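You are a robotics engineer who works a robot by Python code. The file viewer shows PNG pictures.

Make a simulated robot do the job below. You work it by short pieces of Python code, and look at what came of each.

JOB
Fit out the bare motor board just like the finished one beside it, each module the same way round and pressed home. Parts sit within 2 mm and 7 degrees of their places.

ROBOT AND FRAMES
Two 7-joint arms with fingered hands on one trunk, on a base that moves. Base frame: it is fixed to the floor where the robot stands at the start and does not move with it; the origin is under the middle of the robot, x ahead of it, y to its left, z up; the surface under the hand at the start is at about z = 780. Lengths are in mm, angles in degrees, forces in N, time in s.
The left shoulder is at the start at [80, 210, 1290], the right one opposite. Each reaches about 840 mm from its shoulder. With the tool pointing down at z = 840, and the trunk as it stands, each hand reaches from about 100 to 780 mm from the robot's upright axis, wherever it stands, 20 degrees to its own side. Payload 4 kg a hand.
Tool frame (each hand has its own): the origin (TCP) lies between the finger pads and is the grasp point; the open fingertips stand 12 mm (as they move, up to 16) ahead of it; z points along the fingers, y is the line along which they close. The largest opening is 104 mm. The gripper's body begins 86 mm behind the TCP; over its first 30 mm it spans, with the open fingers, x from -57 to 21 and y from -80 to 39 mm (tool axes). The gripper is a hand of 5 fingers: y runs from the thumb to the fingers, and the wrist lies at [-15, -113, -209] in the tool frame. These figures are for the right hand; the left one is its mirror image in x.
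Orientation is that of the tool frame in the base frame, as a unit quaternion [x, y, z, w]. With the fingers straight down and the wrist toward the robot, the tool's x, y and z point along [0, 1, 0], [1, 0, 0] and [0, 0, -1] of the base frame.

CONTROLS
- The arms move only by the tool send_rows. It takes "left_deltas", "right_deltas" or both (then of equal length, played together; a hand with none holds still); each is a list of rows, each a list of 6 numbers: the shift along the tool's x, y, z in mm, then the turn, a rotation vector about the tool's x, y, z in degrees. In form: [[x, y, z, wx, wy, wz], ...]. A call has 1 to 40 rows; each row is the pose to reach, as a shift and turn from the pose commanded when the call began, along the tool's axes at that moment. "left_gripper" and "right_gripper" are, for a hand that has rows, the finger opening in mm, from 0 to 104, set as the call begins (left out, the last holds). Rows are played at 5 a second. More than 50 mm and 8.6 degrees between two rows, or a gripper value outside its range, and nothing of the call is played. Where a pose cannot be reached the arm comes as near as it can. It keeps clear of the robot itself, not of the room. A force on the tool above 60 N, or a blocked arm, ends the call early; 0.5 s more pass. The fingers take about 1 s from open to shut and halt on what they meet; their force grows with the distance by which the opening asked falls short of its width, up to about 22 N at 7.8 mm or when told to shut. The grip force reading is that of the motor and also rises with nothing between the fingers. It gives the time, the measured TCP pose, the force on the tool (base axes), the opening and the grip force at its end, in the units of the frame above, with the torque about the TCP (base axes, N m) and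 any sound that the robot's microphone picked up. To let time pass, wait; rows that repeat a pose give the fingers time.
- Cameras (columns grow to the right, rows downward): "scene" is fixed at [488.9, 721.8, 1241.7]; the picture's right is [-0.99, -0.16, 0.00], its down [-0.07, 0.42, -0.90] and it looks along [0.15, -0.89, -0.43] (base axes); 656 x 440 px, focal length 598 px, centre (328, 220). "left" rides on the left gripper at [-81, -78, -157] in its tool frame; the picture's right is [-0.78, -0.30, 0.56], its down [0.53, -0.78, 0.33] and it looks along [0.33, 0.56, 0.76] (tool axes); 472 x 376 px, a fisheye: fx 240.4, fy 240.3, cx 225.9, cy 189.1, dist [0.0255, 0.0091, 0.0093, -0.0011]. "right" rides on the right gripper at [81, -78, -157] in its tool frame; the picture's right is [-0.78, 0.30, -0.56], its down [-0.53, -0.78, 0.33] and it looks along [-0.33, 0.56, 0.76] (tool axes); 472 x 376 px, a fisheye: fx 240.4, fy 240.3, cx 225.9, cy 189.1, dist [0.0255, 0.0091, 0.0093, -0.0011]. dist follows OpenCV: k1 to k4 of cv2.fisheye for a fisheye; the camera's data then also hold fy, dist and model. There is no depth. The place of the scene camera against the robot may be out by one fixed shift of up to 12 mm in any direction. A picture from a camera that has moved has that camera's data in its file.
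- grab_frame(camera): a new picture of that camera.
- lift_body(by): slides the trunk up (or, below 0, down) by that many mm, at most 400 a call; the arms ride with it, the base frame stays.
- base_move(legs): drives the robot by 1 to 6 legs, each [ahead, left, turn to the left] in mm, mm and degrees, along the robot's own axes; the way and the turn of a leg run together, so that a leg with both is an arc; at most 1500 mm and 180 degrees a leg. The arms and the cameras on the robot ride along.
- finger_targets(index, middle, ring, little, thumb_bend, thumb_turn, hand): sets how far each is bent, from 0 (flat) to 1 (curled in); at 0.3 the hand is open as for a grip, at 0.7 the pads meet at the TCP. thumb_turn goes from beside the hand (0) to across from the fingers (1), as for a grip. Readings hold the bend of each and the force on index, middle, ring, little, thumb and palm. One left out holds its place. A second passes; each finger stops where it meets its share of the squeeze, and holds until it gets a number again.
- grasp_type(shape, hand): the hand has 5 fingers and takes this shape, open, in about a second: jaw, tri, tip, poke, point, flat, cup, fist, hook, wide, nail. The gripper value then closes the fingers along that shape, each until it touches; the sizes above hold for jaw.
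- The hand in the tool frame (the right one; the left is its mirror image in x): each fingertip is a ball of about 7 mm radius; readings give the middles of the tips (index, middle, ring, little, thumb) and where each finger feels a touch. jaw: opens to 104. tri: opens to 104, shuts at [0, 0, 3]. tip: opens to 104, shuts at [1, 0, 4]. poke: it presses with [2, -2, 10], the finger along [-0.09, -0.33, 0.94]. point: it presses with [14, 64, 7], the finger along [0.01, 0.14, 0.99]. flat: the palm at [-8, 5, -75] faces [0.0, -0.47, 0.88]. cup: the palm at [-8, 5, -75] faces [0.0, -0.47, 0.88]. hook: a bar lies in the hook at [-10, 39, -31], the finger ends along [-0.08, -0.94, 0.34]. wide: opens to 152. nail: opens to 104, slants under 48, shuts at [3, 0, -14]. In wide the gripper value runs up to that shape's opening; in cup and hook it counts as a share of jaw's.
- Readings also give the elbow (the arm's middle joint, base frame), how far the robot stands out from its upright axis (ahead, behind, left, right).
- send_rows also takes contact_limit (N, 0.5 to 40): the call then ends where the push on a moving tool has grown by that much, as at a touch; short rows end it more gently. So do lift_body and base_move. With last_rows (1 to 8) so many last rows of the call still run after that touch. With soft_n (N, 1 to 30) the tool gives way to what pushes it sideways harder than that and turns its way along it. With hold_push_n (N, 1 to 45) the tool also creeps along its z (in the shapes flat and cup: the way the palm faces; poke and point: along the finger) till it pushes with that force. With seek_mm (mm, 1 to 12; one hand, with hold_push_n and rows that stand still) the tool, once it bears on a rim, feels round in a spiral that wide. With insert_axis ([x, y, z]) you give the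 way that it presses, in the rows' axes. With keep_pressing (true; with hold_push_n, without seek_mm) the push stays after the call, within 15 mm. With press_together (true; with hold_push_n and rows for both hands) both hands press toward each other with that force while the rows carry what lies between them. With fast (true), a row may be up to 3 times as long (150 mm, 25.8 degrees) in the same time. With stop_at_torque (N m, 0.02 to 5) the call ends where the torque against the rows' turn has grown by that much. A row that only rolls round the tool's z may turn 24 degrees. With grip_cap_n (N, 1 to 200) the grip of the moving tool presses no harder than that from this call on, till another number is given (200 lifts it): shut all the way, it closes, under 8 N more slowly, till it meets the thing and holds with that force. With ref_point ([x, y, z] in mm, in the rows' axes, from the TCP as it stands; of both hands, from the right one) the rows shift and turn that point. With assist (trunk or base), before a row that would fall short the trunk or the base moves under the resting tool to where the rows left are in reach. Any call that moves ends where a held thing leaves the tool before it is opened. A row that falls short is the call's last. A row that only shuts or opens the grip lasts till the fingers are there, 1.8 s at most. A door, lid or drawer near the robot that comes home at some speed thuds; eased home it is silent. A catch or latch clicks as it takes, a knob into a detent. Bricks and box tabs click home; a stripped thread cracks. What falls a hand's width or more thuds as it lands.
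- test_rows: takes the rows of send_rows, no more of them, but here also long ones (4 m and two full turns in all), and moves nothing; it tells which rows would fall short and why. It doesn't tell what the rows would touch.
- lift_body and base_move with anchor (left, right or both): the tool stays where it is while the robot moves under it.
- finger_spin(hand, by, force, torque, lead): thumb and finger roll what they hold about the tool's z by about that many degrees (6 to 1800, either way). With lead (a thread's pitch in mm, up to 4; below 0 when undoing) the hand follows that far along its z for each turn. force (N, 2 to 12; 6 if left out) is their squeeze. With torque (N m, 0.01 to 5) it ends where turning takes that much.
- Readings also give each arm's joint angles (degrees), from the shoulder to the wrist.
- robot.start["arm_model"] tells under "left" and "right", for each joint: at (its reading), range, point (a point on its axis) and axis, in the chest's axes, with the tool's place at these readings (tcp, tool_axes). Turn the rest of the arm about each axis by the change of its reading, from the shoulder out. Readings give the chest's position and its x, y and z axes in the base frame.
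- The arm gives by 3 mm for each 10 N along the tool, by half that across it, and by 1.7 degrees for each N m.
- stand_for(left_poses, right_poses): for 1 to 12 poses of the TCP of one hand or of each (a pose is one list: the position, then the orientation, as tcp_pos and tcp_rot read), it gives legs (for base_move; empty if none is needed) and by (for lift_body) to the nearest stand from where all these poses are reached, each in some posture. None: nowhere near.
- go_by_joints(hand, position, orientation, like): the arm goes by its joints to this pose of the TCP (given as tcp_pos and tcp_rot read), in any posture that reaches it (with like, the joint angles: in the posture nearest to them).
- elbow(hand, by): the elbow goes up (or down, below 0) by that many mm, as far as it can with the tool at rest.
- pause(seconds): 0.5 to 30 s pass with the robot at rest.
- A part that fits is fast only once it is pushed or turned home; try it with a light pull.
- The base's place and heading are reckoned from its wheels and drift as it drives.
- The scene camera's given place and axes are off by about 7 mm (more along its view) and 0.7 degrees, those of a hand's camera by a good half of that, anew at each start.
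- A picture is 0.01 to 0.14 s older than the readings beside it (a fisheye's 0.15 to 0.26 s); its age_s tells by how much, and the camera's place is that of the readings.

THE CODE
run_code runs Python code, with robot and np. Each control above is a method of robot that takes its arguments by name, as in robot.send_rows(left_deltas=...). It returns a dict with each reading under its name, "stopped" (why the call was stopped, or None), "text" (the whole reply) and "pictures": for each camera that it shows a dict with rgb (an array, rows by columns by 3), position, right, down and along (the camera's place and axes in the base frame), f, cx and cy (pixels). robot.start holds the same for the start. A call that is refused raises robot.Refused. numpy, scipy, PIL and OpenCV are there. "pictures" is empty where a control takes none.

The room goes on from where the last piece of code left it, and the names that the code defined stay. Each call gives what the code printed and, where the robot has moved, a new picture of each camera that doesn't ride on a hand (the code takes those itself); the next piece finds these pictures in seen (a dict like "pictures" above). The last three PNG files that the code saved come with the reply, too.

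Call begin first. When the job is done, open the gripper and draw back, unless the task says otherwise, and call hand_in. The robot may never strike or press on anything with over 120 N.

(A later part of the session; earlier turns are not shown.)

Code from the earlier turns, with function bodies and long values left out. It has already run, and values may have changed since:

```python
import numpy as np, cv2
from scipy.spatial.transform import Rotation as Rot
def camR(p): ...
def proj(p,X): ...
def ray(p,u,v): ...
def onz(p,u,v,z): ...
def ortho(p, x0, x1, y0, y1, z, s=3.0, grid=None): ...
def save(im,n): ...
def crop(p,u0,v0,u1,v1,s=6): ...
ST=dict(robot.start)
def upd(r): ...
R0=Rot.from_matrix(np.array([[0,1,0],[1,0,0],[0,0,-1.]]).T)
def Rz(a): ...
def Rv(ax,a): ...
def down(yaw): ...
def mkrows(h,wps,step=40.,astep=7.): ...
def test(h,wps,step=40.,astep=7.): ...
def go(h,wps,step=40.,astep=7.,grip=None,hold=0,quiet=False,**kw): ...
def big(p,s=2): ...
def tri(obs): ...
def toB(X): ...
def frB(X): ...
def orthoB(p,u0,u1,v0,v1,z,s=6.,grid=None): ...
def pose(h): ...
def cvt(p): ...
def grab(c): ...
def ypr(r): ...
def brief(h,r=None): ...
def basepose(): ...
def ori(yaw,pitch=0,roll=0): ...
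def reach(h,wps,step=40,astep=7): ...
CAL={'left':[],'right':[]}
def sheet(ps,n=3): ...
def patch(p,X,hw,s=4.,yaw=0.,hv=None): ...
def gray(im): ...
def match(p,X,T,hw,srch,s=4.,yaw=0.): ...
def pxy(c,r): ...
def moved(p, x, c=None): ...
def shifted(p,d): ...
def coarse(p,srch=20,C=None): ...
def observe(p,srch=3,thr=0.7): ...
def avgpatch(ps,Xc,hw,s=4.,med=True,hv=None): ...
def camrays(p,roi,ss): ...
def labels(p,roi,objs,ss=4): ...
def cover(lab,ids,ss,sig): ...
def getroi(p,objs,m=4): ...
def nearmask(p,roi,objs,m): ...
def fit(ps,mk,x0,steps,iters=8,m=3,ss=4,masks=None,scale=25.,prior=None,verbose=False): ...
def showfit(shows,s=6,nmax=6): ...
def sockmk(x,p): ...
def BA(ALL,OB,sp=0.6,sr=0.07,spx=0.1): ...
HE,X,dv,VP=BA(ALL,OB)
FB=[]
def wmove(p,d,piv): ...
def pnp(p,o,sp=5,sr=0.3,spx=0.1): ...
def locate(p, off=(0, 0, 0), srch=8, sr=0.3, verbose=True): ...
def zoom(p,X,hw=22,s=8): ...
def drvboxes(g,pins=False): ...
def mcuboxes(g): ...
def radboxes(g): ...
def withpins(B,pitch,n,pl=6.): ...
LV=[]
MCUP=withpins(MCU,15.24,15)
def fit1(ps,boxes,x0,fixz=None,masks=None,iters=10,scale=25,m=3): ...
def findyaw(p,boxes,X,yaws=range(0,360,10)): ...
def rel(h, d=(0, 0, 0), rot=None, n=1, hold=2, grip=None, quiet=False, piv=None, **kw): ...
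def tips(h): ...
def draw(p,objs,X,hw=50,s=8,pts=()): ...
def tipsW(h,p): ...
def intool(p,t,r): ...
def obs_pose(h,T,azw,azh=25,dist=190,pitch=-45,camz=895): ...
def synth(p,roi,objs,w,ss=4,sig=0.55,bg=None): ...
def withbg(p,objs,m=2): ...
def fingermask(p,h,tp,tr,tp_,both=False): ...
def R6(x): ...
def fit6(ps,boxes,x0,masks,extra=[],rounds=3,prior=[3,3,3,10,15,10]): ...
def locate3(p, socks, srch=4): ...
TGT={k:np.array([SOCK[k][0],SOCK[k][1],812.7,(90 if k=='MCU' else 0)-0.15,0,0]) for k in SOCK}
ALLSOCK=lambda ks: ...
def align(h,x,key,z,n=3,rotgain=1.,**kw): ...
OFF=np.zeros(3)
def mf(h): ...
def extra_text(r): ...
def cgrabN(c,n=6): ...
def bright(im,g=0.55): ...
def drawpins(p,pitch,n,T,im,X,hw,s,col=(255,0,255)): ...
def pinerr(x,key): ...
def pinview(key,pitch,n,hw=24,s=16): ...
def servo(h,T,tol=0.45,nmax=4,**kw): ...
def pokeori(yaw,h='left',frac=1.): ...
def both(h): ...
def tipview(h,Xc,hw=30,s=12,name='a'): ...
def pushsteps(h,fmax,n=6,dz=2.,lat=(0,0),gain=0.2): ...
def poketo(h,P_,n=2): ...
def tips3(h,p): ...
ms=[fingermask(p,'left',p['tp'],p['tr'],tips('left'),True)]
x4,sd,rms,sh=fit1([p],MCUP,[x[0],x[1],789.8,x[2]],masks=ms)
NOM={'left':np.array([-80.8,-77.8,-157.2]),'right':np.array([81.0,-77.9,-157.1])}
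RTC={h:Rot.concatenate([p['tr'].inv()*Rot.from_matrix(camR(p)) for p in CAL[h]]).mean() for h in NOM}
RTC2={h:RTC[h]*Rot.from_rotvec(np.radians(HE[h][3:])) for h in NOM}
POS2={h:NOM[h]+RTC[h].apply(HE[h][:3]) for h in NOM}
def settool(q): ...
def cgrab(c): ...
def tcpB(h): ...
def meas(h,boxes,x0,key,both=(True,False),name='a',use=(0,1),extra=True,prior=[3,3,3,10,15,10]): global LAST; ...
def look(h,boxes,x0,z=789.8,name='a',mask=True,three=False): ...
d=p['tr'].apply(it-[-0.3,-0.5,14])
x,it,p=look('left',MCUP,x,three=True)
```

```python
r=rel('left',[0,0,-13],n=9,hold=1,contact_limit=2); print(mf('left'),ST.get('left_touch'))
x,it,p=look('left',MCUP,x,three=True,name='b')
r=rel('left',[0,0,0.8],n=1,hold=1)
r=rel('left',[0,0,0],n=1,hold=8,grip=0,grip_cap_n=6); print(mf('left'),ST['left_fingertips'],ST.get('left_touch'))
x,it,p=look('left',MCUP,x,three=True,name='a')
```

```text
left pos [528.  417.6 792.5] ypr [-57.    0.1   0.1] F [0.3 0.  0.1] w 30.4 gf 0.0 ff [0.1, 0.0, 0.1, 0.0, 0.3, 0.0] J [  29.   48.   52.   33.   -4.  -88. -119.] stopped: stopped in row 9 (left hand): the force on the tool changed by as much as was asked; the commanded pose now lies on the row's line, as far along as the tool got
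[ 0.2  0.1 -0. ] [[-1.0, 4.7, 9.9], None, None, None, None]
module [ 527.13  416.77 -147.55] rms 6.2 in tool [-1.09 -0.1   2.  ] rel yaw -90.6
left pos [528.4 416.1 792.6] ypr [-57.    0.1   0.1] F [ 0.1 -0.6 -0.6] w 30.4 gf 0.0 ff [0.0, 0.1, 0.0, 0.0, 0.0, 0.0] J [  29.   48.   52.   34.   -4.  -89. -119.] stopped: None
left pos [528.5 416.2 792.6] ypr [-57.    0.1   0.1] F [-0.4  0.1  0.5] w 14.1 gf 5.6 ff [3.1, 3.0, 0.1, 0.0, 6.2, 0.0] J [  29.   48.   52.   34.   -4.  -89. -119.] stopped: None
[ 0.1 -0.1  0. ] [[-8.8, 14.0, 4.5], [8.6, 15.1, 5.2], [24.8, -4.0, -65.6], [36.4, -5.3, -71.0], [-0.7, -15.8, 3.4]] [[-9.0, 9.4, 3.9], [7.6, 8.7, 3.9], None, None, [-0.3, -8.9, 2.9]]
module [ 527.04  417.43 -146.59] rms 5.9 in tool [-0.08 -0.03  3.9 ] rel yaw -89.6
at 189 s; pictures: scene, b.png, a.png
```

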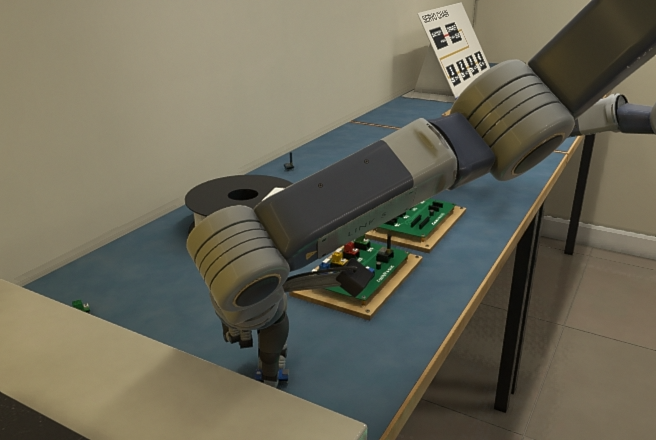

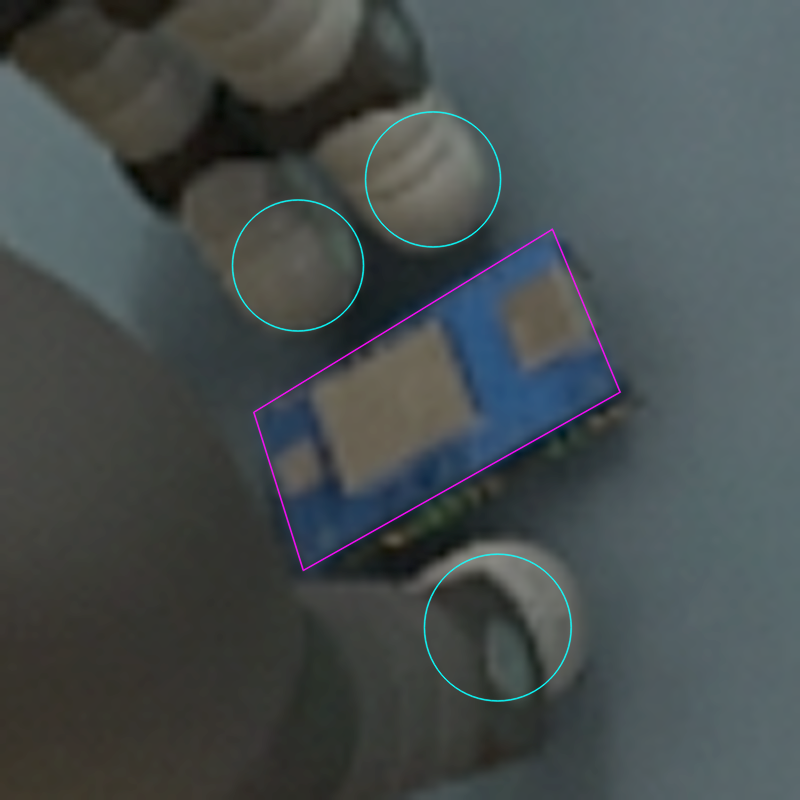

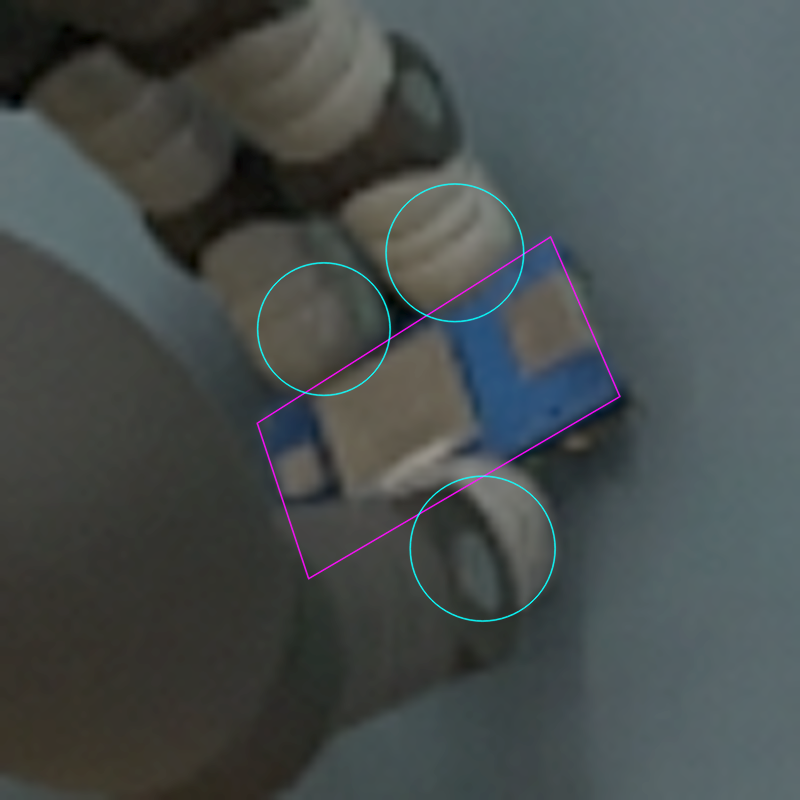

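```python
PG=p
r=rel('left',[0,0,15],n=3,hold=3); print(ST['left_fingertips'],ST.get('left_touch'))
p=cgrab('left'); ms=[fingermask(p,'left',p['tp'],p['tr'],tips('left'),True)]
def inhand(h,boxes,it,ry,name='a',prior=[1.5,1.5,1.5,5,10,10]):
    p=cgrab(h); ms=[fingermask(p,h,p['tp'],p['tr'],tips(h),True)]
    x0=[*(p['tp']+p['tr'].apply(it)),*(p['tr']*R0.inv()*Rz(ry)).as_euler('ZYX',degrees=True)]
    x,sd,rms,sh=fit6([p],boxes,x0,ms,prior=prior); t,r=intool(p,x[:3],R6(x))
    print('module',x.round(2),'sd',sd.round(2),'in tool',t.round(2),'rel',(R0*r).as_euler('ZYX',degrees=True).round(1)); return x,p,sh
x6,p,sh=inhand('left',MCUP,[-0.5,-0.3,3],-90)
save(np.hstack([bright(zoom(q,q['tp'],35,9),.7) for q in(PG,p)]),'a')
```

```text
left pos [528.3 418.  806.9] ypr [-57.    0.1   0.1] F [-0.3  0.7  0.5] w 14.1 gf 5.5 ff [3.1, 3.0, 0.0, 0.1, 6.2, 0.0] J [  27.   48.   52.   37.   -4.  -92. -118.] stopped: None
[[-8.8, 14.0, 4.5], [8.6, 15.1, 5.2], [24.8, -4.0, -65.6], [36.4, -5.3, -71.0], [-0.7, -15.8, 3.4]] [[-8.8, 8.6, 4.4], [7.7, 9.0, 4.1], None, None, [-0.3, -8.8, 3.3]]
module [ 528.59  417.99  804.   -145.56    1.63  -13.24] sd [0.34 0.1  0.49 0.38 0.57 0.75] in tool [0.51 0.5  4.8 ] rel [-88.7   1.5 -13.1]
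at 190 s; pictures: scene, a.png
```

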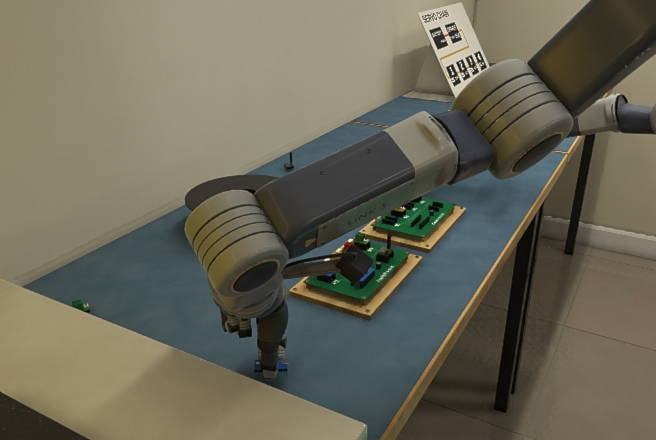

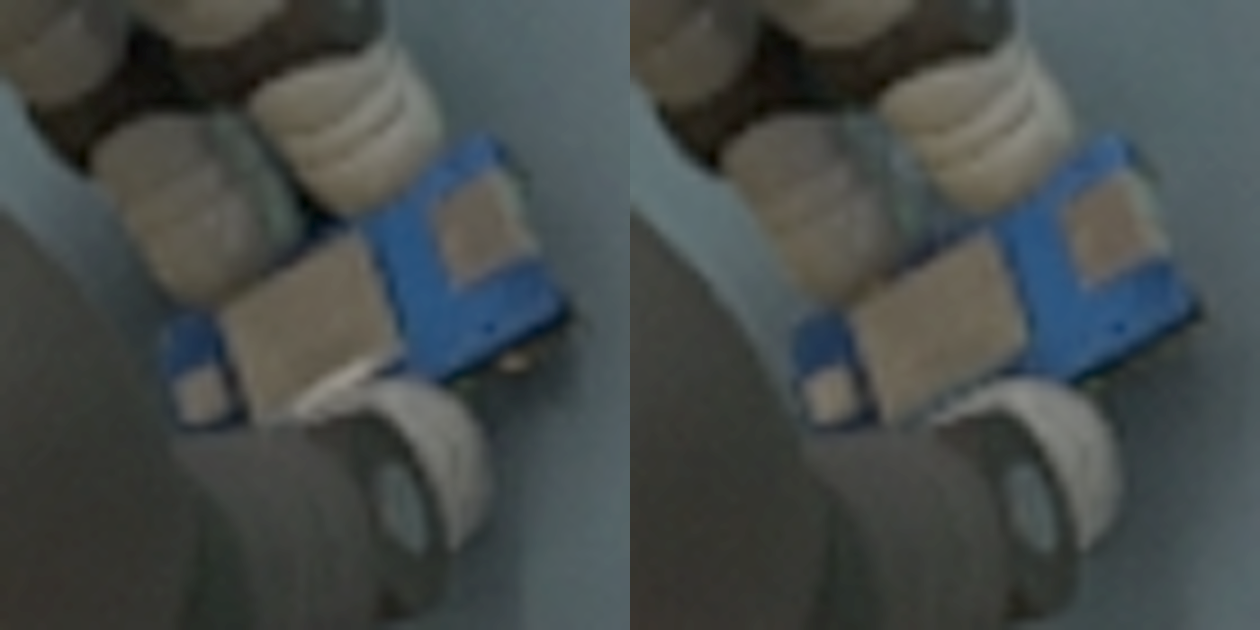

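```python
for pos,yw in[([480,320],-118),([480,320],-110),([450,300],-120),([440,200],-120),([435,100],-125)]:
    print(pos,yw,reach('left',[([500,340,815],ori(-60)),([*pos,815],ori(yw)),([*pos,793],ori(yw))],25,5)[1][:330].replace('\n',' | '))
```

```text
[480, 320] -118 every row is in reach | left fingertips at the last pose, as now bent (base frame): [[545.0, 126.0, 791.0], [555.0, 112.0, 791.0], [581.0, 112.0, 861.0], [589.0, 104.0, 866.0], [572.0, 138.0, 792.0]]
[480, 320] -110 every row is in reach | left fingertips at the last pose, as now bent (base frame): [[545.0, 124.0, 791.0], [558.0, 112.0, 791.0], [583.0, 115.0, 861.0], [592.0, 108.0, 866.0], [571.0, 140.0, 792.0]]
[450, 300] -120 every row is in reach | left fingertips at the last pose, as now bent (base frame): [[510.0, 118.0, 791.0], [520.0, 104.0, 791.0], [545.0, 103.0, 861.0], [553.0, 95.0, 866.0], [538.0, 130.0, 792.0]]
[440, 200] -120 every row is in reach | left fingertips at the last pose, as now bent (base frame): [[465.0, 28.0, 791.0], [475.0, 14.0, 791.0], [501.0, 13.0, 861.0], [509.0, 5.0, 866.0], [493.0, 39.0, 792.0]]
[435, 100] -125 every row is in reach | left fingertips at the last pose, as now bent (base frame): [[425.0, -63.0, 791.0], [434.0, -77.0, 791.0], [459.0, -80.0, 862.0], [467.0, -90.0, 867.0], [454.0, -54.0, 792.0]]
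at 190 s; pictures: scene
```

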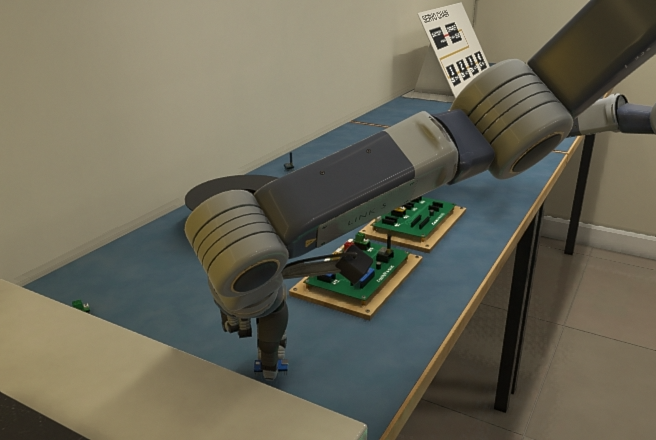

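```python
go('left',[([500,345,812],ori(-60)),([470,320,810],ori(-118))],step=15,astep=4,hold=2)
x6,p,sh=inhand('left',MCUP,[-0.5,-0.3,3],-90)
r=rel('left',[0,0,-10],n=3,hold=1)
r=rel('left',[0,0,-10],n=10,hold=1,contact_limit=1.5); print(mf('left'),ST.get('left_touch'))
x6,p,sh=inhand('left',MCUP,[-0.5,-0.3,3],-90)
save(bright(zoom(p,p['tp'],35,9),.7),'a')
```

```text
left pos [468.6 318.4 813. ] ypr [-117.6   -0.1   -0.2] F [ 0.4 -0.4 -0.4] w 12.8 gf 5.8 ff [3.0, 2.6, 0.0, 0.0, 5.8, 0.0] J [  15.   40.   33.   46.   -5. -115. -154.] stopped: None
module [468.62 318.31 807.05 153.68  -0.22  -7.62] sd [0.1  0.37 0.53 0.4  0.57 0.94] in tool [0.24 1.07 5.57] rel [-88.9   0.   -7.7]
left pos [468.6 319.5 802.1] ypr [-117.6   -0.1   -0.2] F [-0.1  0.6 -0.1] w 12.3 gf 5.9 ff [3.0, 2.9, 0.0, 0.1, 5.7, 0.1] J [  16.   40.   33.   43.   -5. -113. -154.] stopped: None
left pos [469.1 319.3 793. ] ypr [-117.5   -0.1   -0.2] F [-0.1  0.6  0.7] w 12.4 gf 5.7 ff [3.4, 3.0, 0.0, 0.1, 6.4, 0.0] J [  16.   40.   33.   41.   -5. -111. -154.] stopped: None
[ 0.1  0.2 -0.6] [[-8.4, 8.7, 3.5], [8.7, 10.6, 3.8], None, None, [0.0, -8.9, 2.9]]
module [470.38 319.44 788.6  152.38  -0.63  -9.01] sd [0.11 0.36 0.53 0.43 0.64 0.85] in tool [0.51 0.19 3.88] rel [-90.3  -0.5  -8.9]
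at 198 s; pictures: scene, a.png
```

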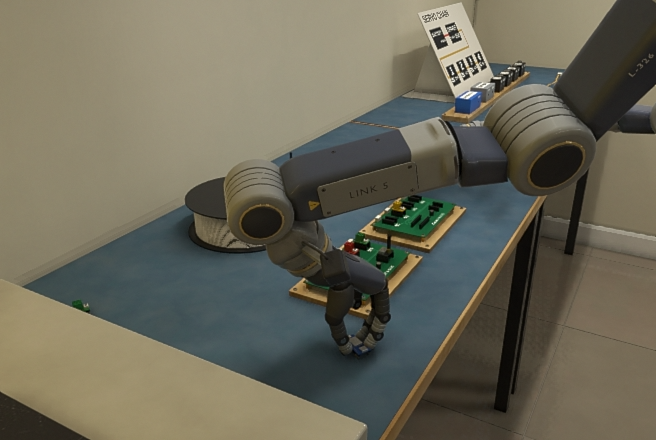

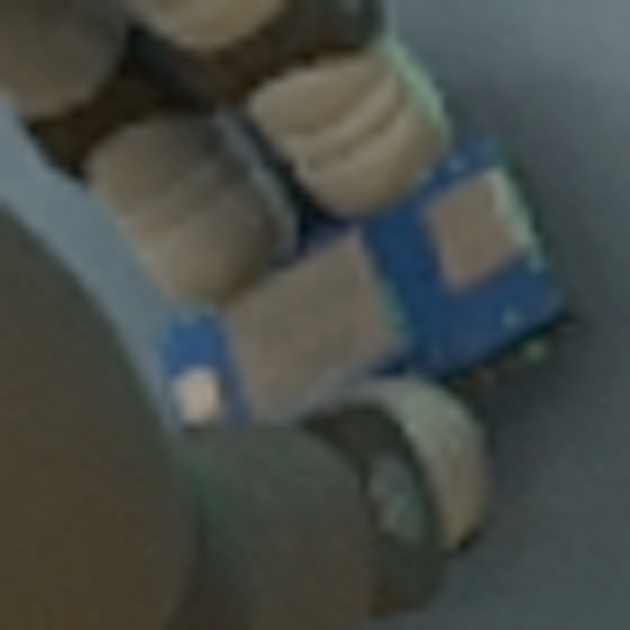

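```python
r=rel('left',[0,0,-2.5],n=5,hold=1,contact_limit=1.2); print(mf('left'))
r=rel('left',[0,0,0],n=1,hold=4,grip=30)
r=rel('left',[0,0,25],n=3,hold=2)
x,it,p=look('left',MCUP,[470,319.4,152.4],three=True)
```

```text
left pos [469.2 318.9 792.9] ypr [-117.6   -0.1   -0.2] F [-0.1  0.5  1.2] w 12.3 gf 6.2 ff [3.4, 3.0, 0.0, 0.0, 6.4, 0.0] J [  16.   40.   33.   41.   -5. -111. -154.] stopped: stopped in row 3 (left hand): the force on the tool changed by as much as was asked; the commanded pose now lies on the row's line, as far along as the tool got
[ 0.1  0.2 -0.6]
left pos [469.2 318.9 792.7] ypr [-117.6   -0.1   -0.2] F [-0.1 -0.9  0.5] w 27.6 gf 0.0 ff [0.1, 0.0, 0.1, 0.0, 0.0, 0.0] J [  16.   40.   33.   41.   -5. -111. -154.] stopped: None
left pos [469.6 318.8 817.7] ypr [-117.8    0.3    0.1] F [ 0.5 -0.2 -0.7] w 27.6 gf 0.0 ff [0.1, 0.0, 0.0, 0.1, 0.1, 0.0] J [  10.   42.   45.   47.  -15. -115. -158.] stopped: None
module [469.51 319.53 151.12] rms 4.5 in tool [-0.24 -0.09 27.53] rel yaw -91.1
at 202 s; pictures: scene, a.png
```

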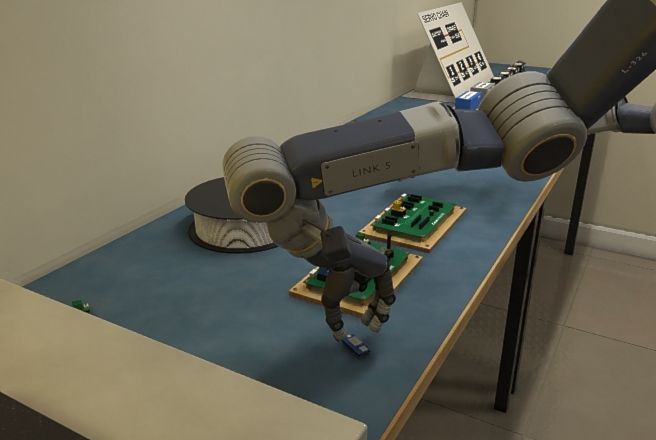

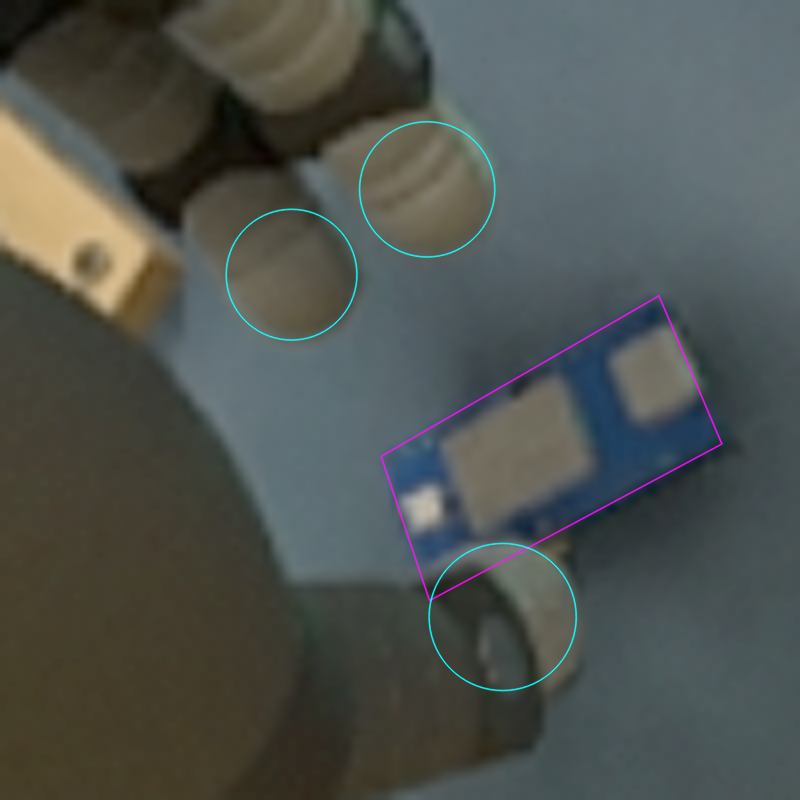

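```python
wps=[([470,320,835],ori(-95)),([480,320,870],ori(-30)),([470,320,870],ori(61)),([469.5,319.5,820],ori(61))]
print(reach('left',wps))
go('left',wps,hold=4,grip=30)
x,it,p=look('left',MCUP,x,three=True)
d=p['tr'].apply(it-[-0.3,-0.3,14]); print(d)
rel('left',d,Rz(x[2]-90-ypr(p['tr'])[0]),n=2,hold=3)
x,it,p=look('left',MCUP,x,three=True)
```

```text
(True, 'every row is in reach\nleft fingertips at the last pose, as now bent (base frame): [[575.0, 140.0, 816.0], [563.0, 154.0, 816.0], [531.0, 147.0, 875.0], [521.0, 155.0, 882.0], [534.0, 118.0, 817.0]]')
left pos [469.7 318.6 819.4] ypr [61.1  0.3 -0.1] F [-0.4 -0.  -0.3] w 27.7 gf 0.0 ff [0.0, 0.1, 0.0, 0.1, 0.0, 0.0] J [-39.  70. 132.  94. -37. -18. -33.] stopped: None
module [470.61 318.86 151.9 ] rms 5.8 in tool [-0.53  0.29 29.19] rel yaw 90.8
[  0.49651899   0.31992571 -15.18780752]
left pos [468.7 319.  804. ] ypr [61.9  0.3  0. ] F [ 0.1  0.1 -0.6] w 27.7 gf 0.1 ff [0.2, 0.0, 0.0, 0.1, 0.1, 0.1] J [-38.  69. 134.  91. -37. -16. -32.] stopped: None
module [470.55 318.07 152.09] rms 5.9 in tool [-1.15 -1.39 14.39] rel yaw 90.2
at 211 s; pictures: scene, a.png
```

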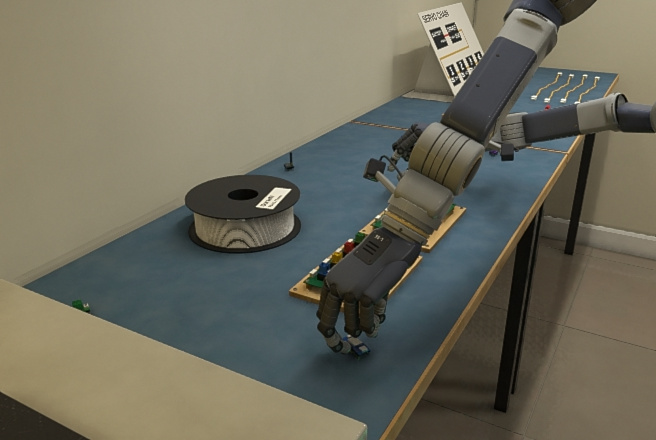

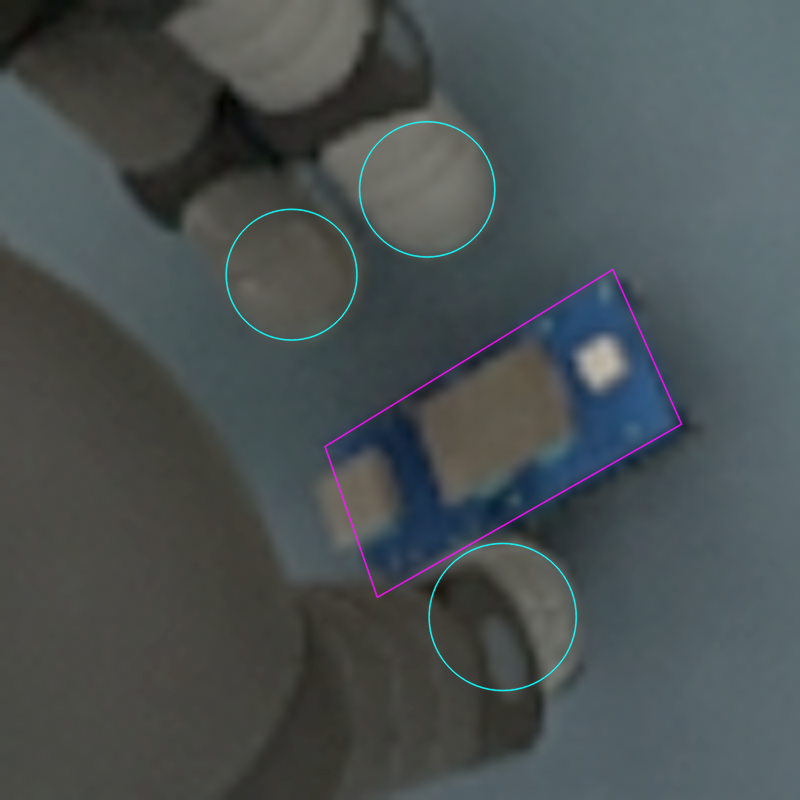

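```python
d=p['tr'].apply(it-[-0.3,-0.3,it[2]])
rel('left',d*0.8+[0,0,-5],n=1,hold=1)
r=rel('left',[0,0,-10],n=8,hold=1,contact_limit=2); print(mf('left'),ST.get('left_touch'))
x,it,p=look('left',MCUP,x,three=True,name='b')
r=rel('left',[0,0,0.3],n=1,hold=1)
r=rel('left',[0,0,0],n=1,hold=8,grip=0,grip_cap_n=6); print(mf('left'),ST['left_fingertips'],ST.get('left_touch'))
x,it,p=look('left',MCUP,x,three=True,name='b'); PG=p
r=rel('left',[0,0,15],n=3,hold=3); print(ST['left_fingertips'],ST.get('left_touch'))
x6,p,sh=inhand('left',MCUP,[-0.5,-0.3,3],90)
save(np.hstack([bright(zoom(q,q['tp'],35,9),.7) for q in(PG,p)]),'a')
```

```text
left pos [469.4 318.5 799.5] ypr [61.9  0.3  0. ] F [-0.6  0.4 -0.1] w 27.7 gf 0.1 ff [0.0, 0.0, 0.0, 0.1, 0.1, 0.0] J [-38.  68. 134.  90. -37. -15. -32.] stopped: None
left pos [469.9 319.7 791.5] ypr [61.7  0.4 -0. ] F [-0.3  0.2 -0.5] w 32.1 gf 0.0 ff [0.5, 0.0, 0.1, 0.1, 0.0, 0.0] J [-38.  67. 134.  89. -36. -14. -32.] stopped: stopped in row 8 (left hand): the force on the tool changed by as much as was asked; the commanded pose now lies on the row's line, as far along as the tool got
[0.1 0.  0. ] [[-10.4, 22.2, 11.5], None, None, None, None]
module [470.23 317.13 151.78] rms 5.9 in tool [-0.52 -1.33  1.82] rel yaw 90.0
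left pos [469.6 318.6 791.8] ypr [61.7  0.4 -0. ] F [-0.1  0.5 -0.1] w 32.0 gf 0.0 ff [0.0, 0.0, 0.0, 0.0, 0.0, 0.0] J [-38.  67. 134.  89. -36. -15. -32.] stopped: None
left pos [469.6 318.5 792.1] ypr [61.7  0.4 -0. ] F [ 0.2 -0.  -0.3] w 14.8 gf 6.2 ff [2.8, 2.2, 0.0, 0.1, 5.1, 0.1] J [-38.  68. 134.  89. -36. -15. -32.] stopped: None
[ 0.2 -0.   0.2] [[-8.4, 11.6, 4.1], [9.4, 13.0, 2.8], [24.3, -6.4, -65.0], [37.1, -5.8, -70.2], [0.1, -17.1, 3.2]] [[-9.0, 6.1, 3.7], [9.0, 7.9, 3.0], None, None, [-0.3, -11.0, 3.5]]
module [469.34 318.43 147.55] rms 5.8 in tool [ 0.52 -1.97  3.58] rel yaw 85.7
left pos [470.5 320.  807.6] ypr [61.7  0.4 -0. ] F [-0.1 -1.   0.6] w 14.8 gf 5.9 ff [2.7, 2.2, 0.0, 0.0, 5.0, 0.2] J [-38.  70. 133.  92. -38. -16. -32.] stopped: None
[[-8.4, 11.6, 4.1], [9.4, 13.0, 2.8], [25.2, -3.9, -64.3], [37.9, -6.6, -71.3], [0.1, -17.1, 3.2]] [[-9.0, 5.0, 3.7], [9.2, 7.9, 2.2], None, None, [-0.2, -10.8, 2.5]]
module [469.23 315.08 808.81 148.51   1.03  21.34] sd [0.11 0.31 0.46 0.42 0.6  0.97] in tool [-1.01 -3.69  0.26] rel [86.7  1.  21. ]
at 218 s; pictures: scene, b.png, a.png
```

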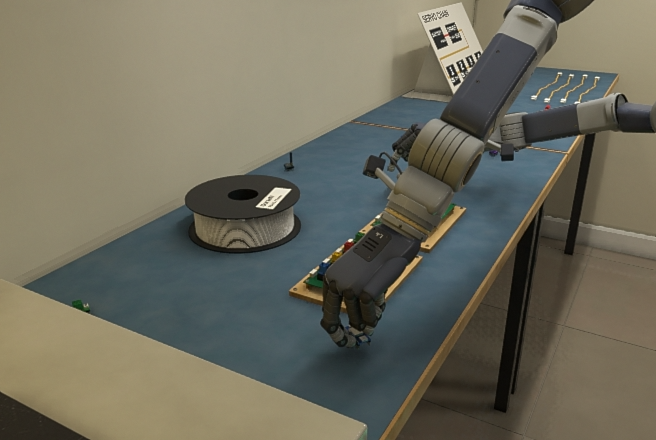

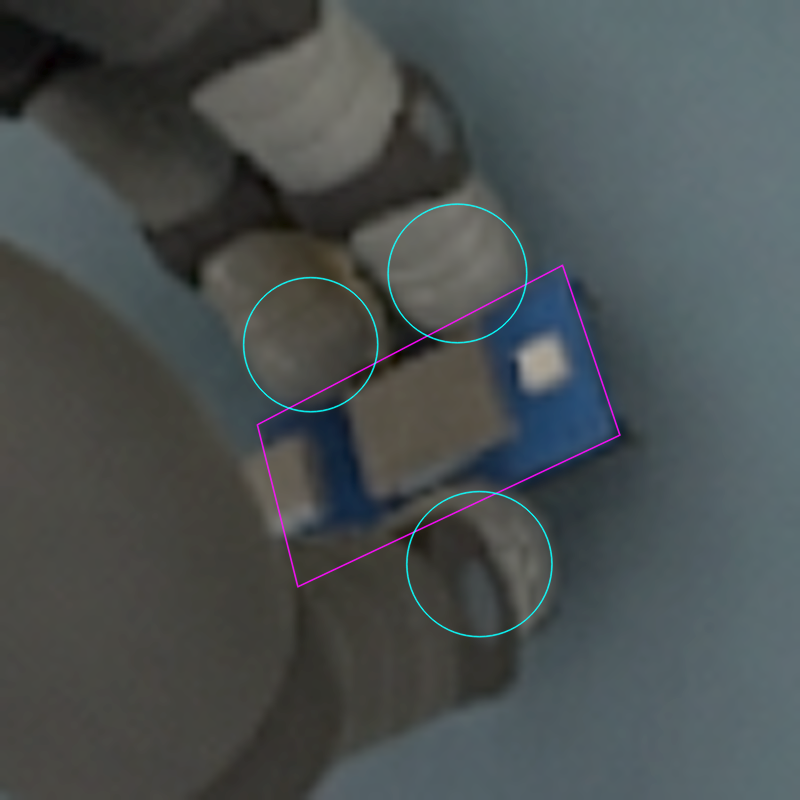

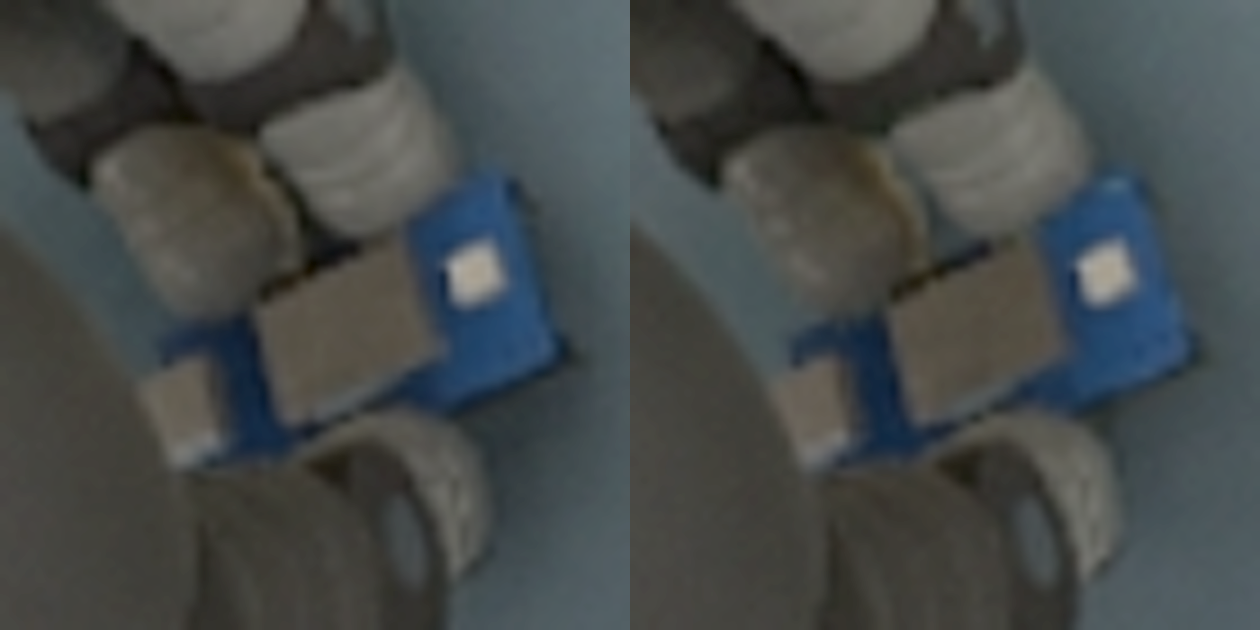

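```python
op=obs_pose('right',[523,-26],70,azh=18,dist=195); print(op[0],ypr(op[1]))
ok,t=reach('right',[(op[0]+[0,-10,15],op[1]),op]); print(ok,t[:200])
if ok: go('right',[(op[0]+[0,-10,15],op[1]),op],step=15,astep=4,hold=2,contact_limit=4)
wps=[([450,290,835],ori(40)),([440,150,850],ori(15)),([440,0,850],ori(4)),([523,-26,850],ori(4))]
print(reach('left',wps,20,4)[1][:200])
go('left',wps,step=20,astep=4,hold=3)
print(ST['left_elbow'],ST.get('left_touch'))
pl=cgrab('left'); pr=cgrab('right')
save(np.hstack([big(pl),big(pr)]),'a')
save(np.hstack([bright(zoom(p,pl['tp']-[0,0,5],40,9),.7) for p in(pl,pr)]),'b')
```

```text
[ 622.43946806 -128.16481989  839.13856429] [ 52. -45.   0.]
True every row is in reach
right fingertips at the last pose, as now bent (base frame): [[546.0, -335.0, 844.0], [511.0, -368.0, 869.0], [512.0, -386.0, 873.0], [513.0, -398.0, 877.0], [530.0, -345.0, 827.
right pos [ 623.2 -129.4  839.9] ypr [ 52.1 -44.9  -0. ] F [ 0.3  0.1 -0.1] w 10.8 gf 0.1 ff [0.1, 0.0, 0.0, 0.0, 0.0, 0.0] J [  11.   20.    3.   47.   91.  -64. -111.] stopped: None
every row is in reach
left fingertips at the last pose, as now bent (base frame): [[489.0, -223.0, 846.0], [495.0, -206.0, 847.0], [482.0, -185.0, 915.0], [485.0, -174.0, 921.0], [464.0, -206.0, 847.0
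left pos [522.6 -30.8 850.2] ypr [4.3 0.  0. ] F [ 0.3 -0.4 -0.2] w 14.7 gf 6.2 ff [2.8, 2.3, 0.0, 0.1, 5.1, 0.1] J [-72.  82. 134.  85. -43. -13. -52.] stopped: None
[154.6, -173.7, 1265.1] [[-9.3, 6.8, 3.4], [8.2, 8.5, 2.3], None, None, [-0.3, -10.7, 2.8]]
at 226 s; pictures: scene, a.png, b.png
```

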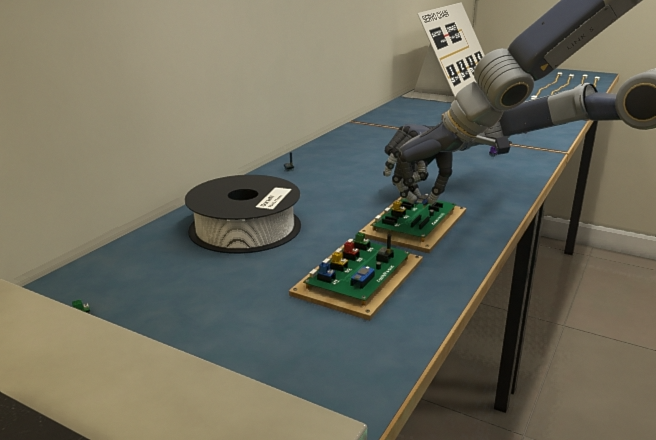

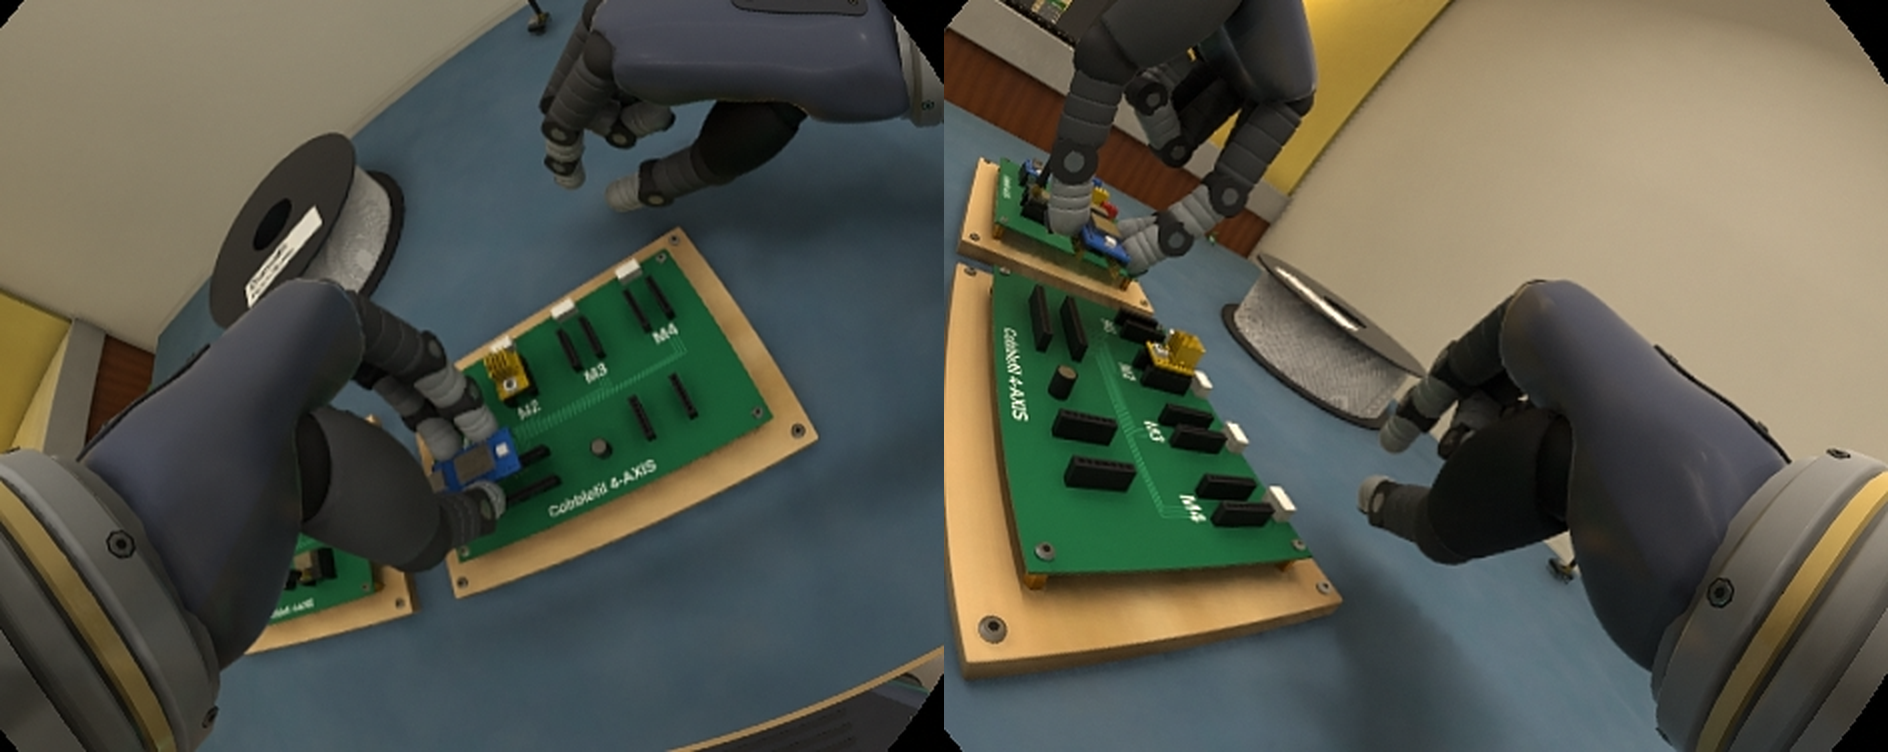

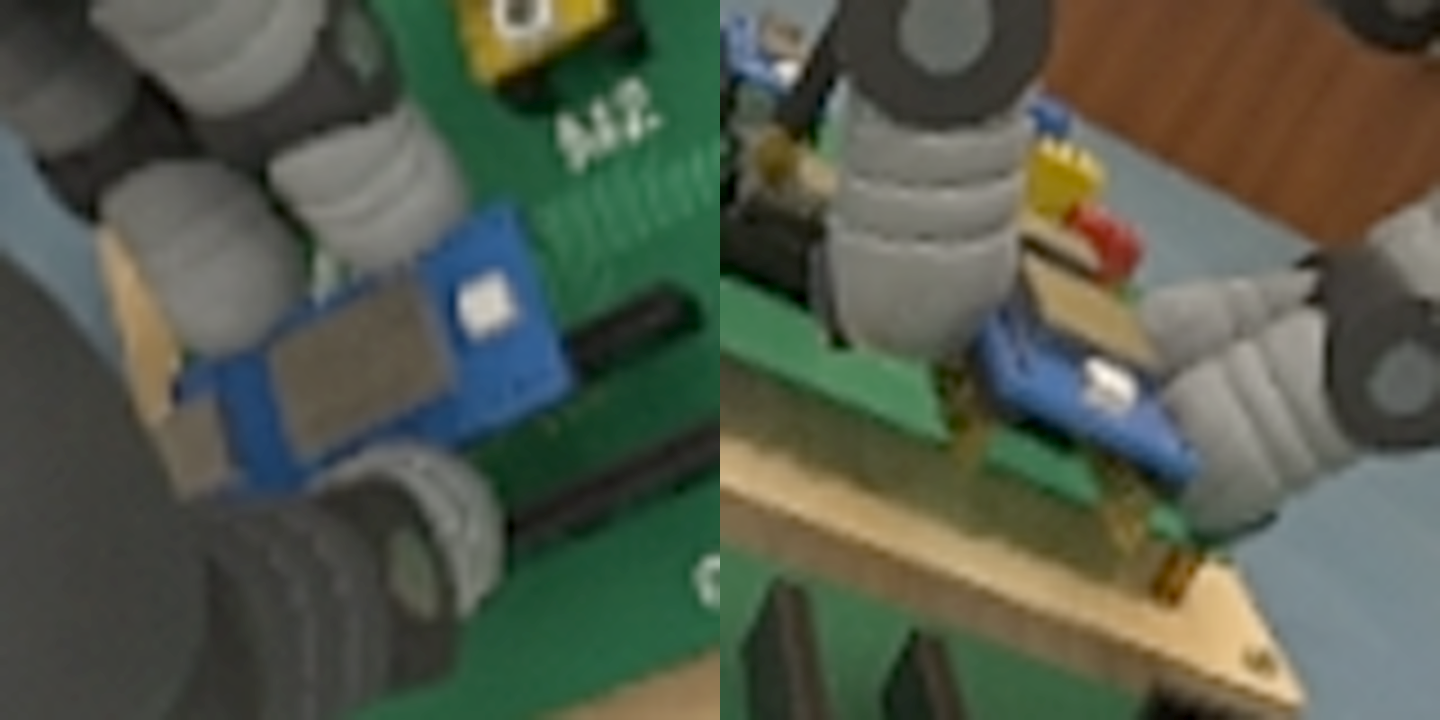

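```python
r=upd(robot.elbow(hand='left',by=-200)); brief('left'); print(ST['left_elbow'],extra_text(r))
r=upd(robot.pause(seconds=0.5))
p=cgrab('left'); t=p['tp']+p['tr'].apply([0.3,-2,3.5])
x=meas('left',MCUP,[*t,90,0,3],'MCU',both=(True,True))
```

```text
left pos [522.6 -30.8 849.8] ypr [4.3 0.  0. ] F [0.1 0.4 0. ] w 14.7 gf 6.1 ff [2.8, 2.2, 0.1, 0.1, 5.0, 0.1] J [-91.  40.  90.  85. -47. -50.  11.] stopped: None
[91.8, -47.9, 1061.6] []
locate n 11 corr [-0.14 -0.56  0.94  0.06  0.05  0.02] err 0.05 0.18
 feats ['w3', 'w4', 'M1', 'M2', 'M3', 'M4', 't1', 't2', 't3', 't4', 'cap'] [ 0.89 -0.44  0.52  0.06  0.03 -0.05] [0.75 0.07 0.15 0.12 0.06 0.08 0.08 0.05 0.06 0.02 0.24]
module [521.52 -27.81 846.92  90.38  -0.8    2.26] err [-1.86 -1.74 34.22  0.53 -0.8   2.26] pins [-2.26 -1.6  28.53] rms 6.6 tcp [523.14 -28.33 850.77] in tool [ 0.63 -1.57  3.85]
at 229 s; pictures: scene, a.png
```

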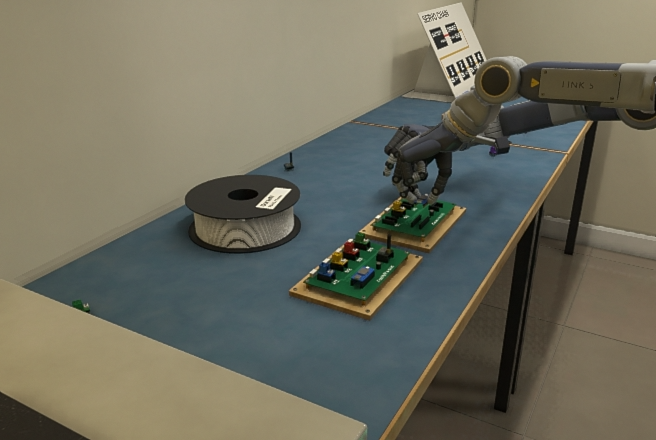

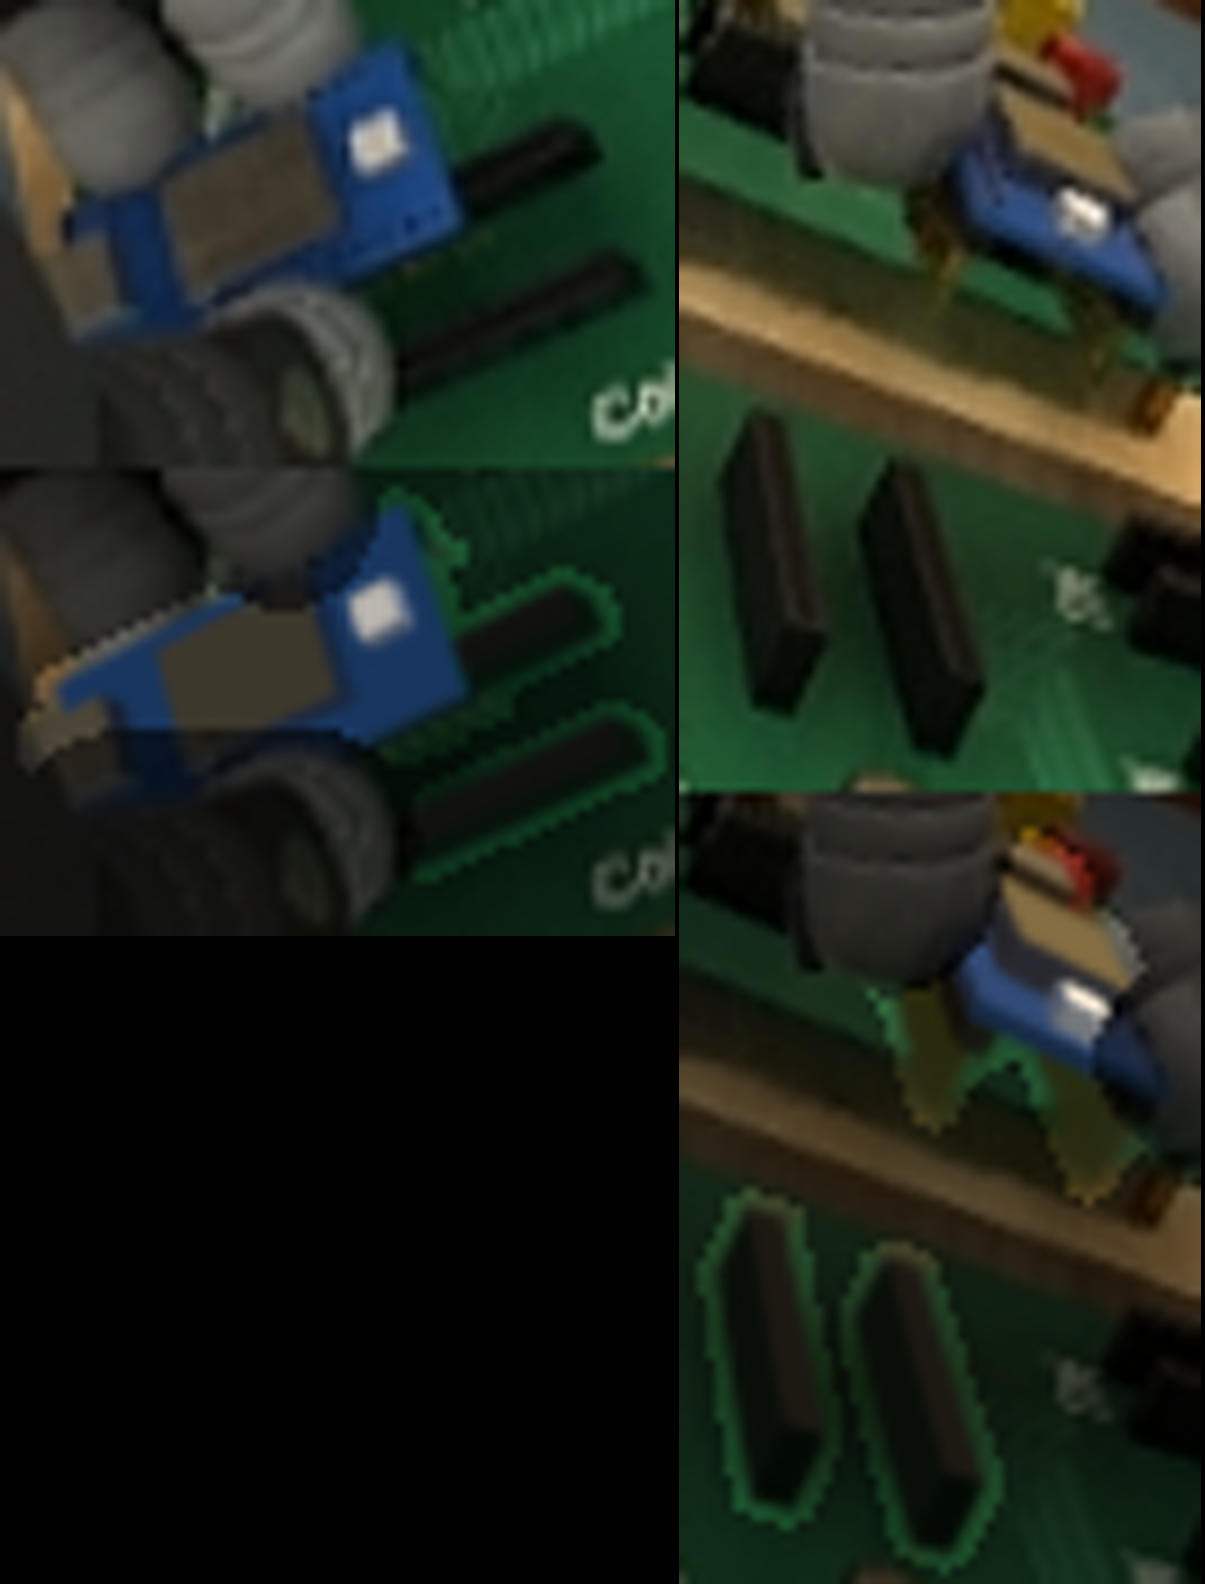

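```python
x=align('left',x,'MCU',824,n=5,hold=3)
x=meas('left',MCUP,x,'MCU',both=(True,False),name='b')
x=align('left',x,'MCU',820.5,n=1,hold=3,rotgain=0.7)
x=meas('left',MCUP,x,'MCU',both=(True,False),name='b')
save(pinview('MCU',15.24,15,34,11),'a')
```

```text
left pos [525.6 -26.2 827.3] ypr [ 3.6 -2.1 -0.6] F [-0.3 -0.6  0.3] w 14.7 gf 5.9 ff [2.8, 2.1, 0.0, 0.0, 5.0, 0.0] J [-92.  37.  91.  82. -45. -44.  13.] stopped: None
locate n 10 corr [-0.25  0.49  0.58 -0.01  0.01  0.01] err 0.05 0.16
 feats ['w3', 'w4', 'M2', 'M3', 'M4', 't1', 't2', 't3', 't4', 'cap'] [ 0.85 -0.34  0.61  0.04  0.04 -0.04] [0.81 0.05 0.1  0.05 0.09 0.07 0.04 0.06 0.03 0.33]
module [523.72 -26.05 823.78  90.58  -0.24   1.85] err [ 0.34  0.02 11.08  0.73 -0.24  1.85] pins [0.01 0.06 5.39] rms 6.8 tcp [525.49 -26.49 827.73] in tool [ 0.59 -1.88  3.88]
left pos [525.4 -26.6 823.2] ypr [ 3.2 -3.4 -0.9] F [-0.  -0.4 -0.7] w 14.7 gf 6.0 ff [2.8, 2.2, 0.0, 0.1, 5.0, 0.0] J [-94.  36.  92.  82. -44. -43.  14.] stopped: None
locate n 10 corr [-0.58 -1.41  1.23  0.01  0.01 -0.01] err 0.09 0.15
 feats ['w3', 'w4', 'M2', 'M3', 'M4', 't1', 't2', 't3', 't4', 'cap'] [ 0.74 -0.29  0.77  0.01  0.02 -0.05] [0.93 0.04 0.11 0.02 0.05 0.05 0.1  0.06 0.04 0.26]
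module [523.58 -25.52 820.86  89.82  -0.12   0.56] err [ 0.2   0.55  8.16 -0.03 -0.12  0.56] pins [0.1  0.57 2.46] rms 6.7 tcp [525.2  -25.89 824.82] in tool [ 0.52 -1.82  3.85]
at 231 s; pictures: scene, b.png, a.png
```

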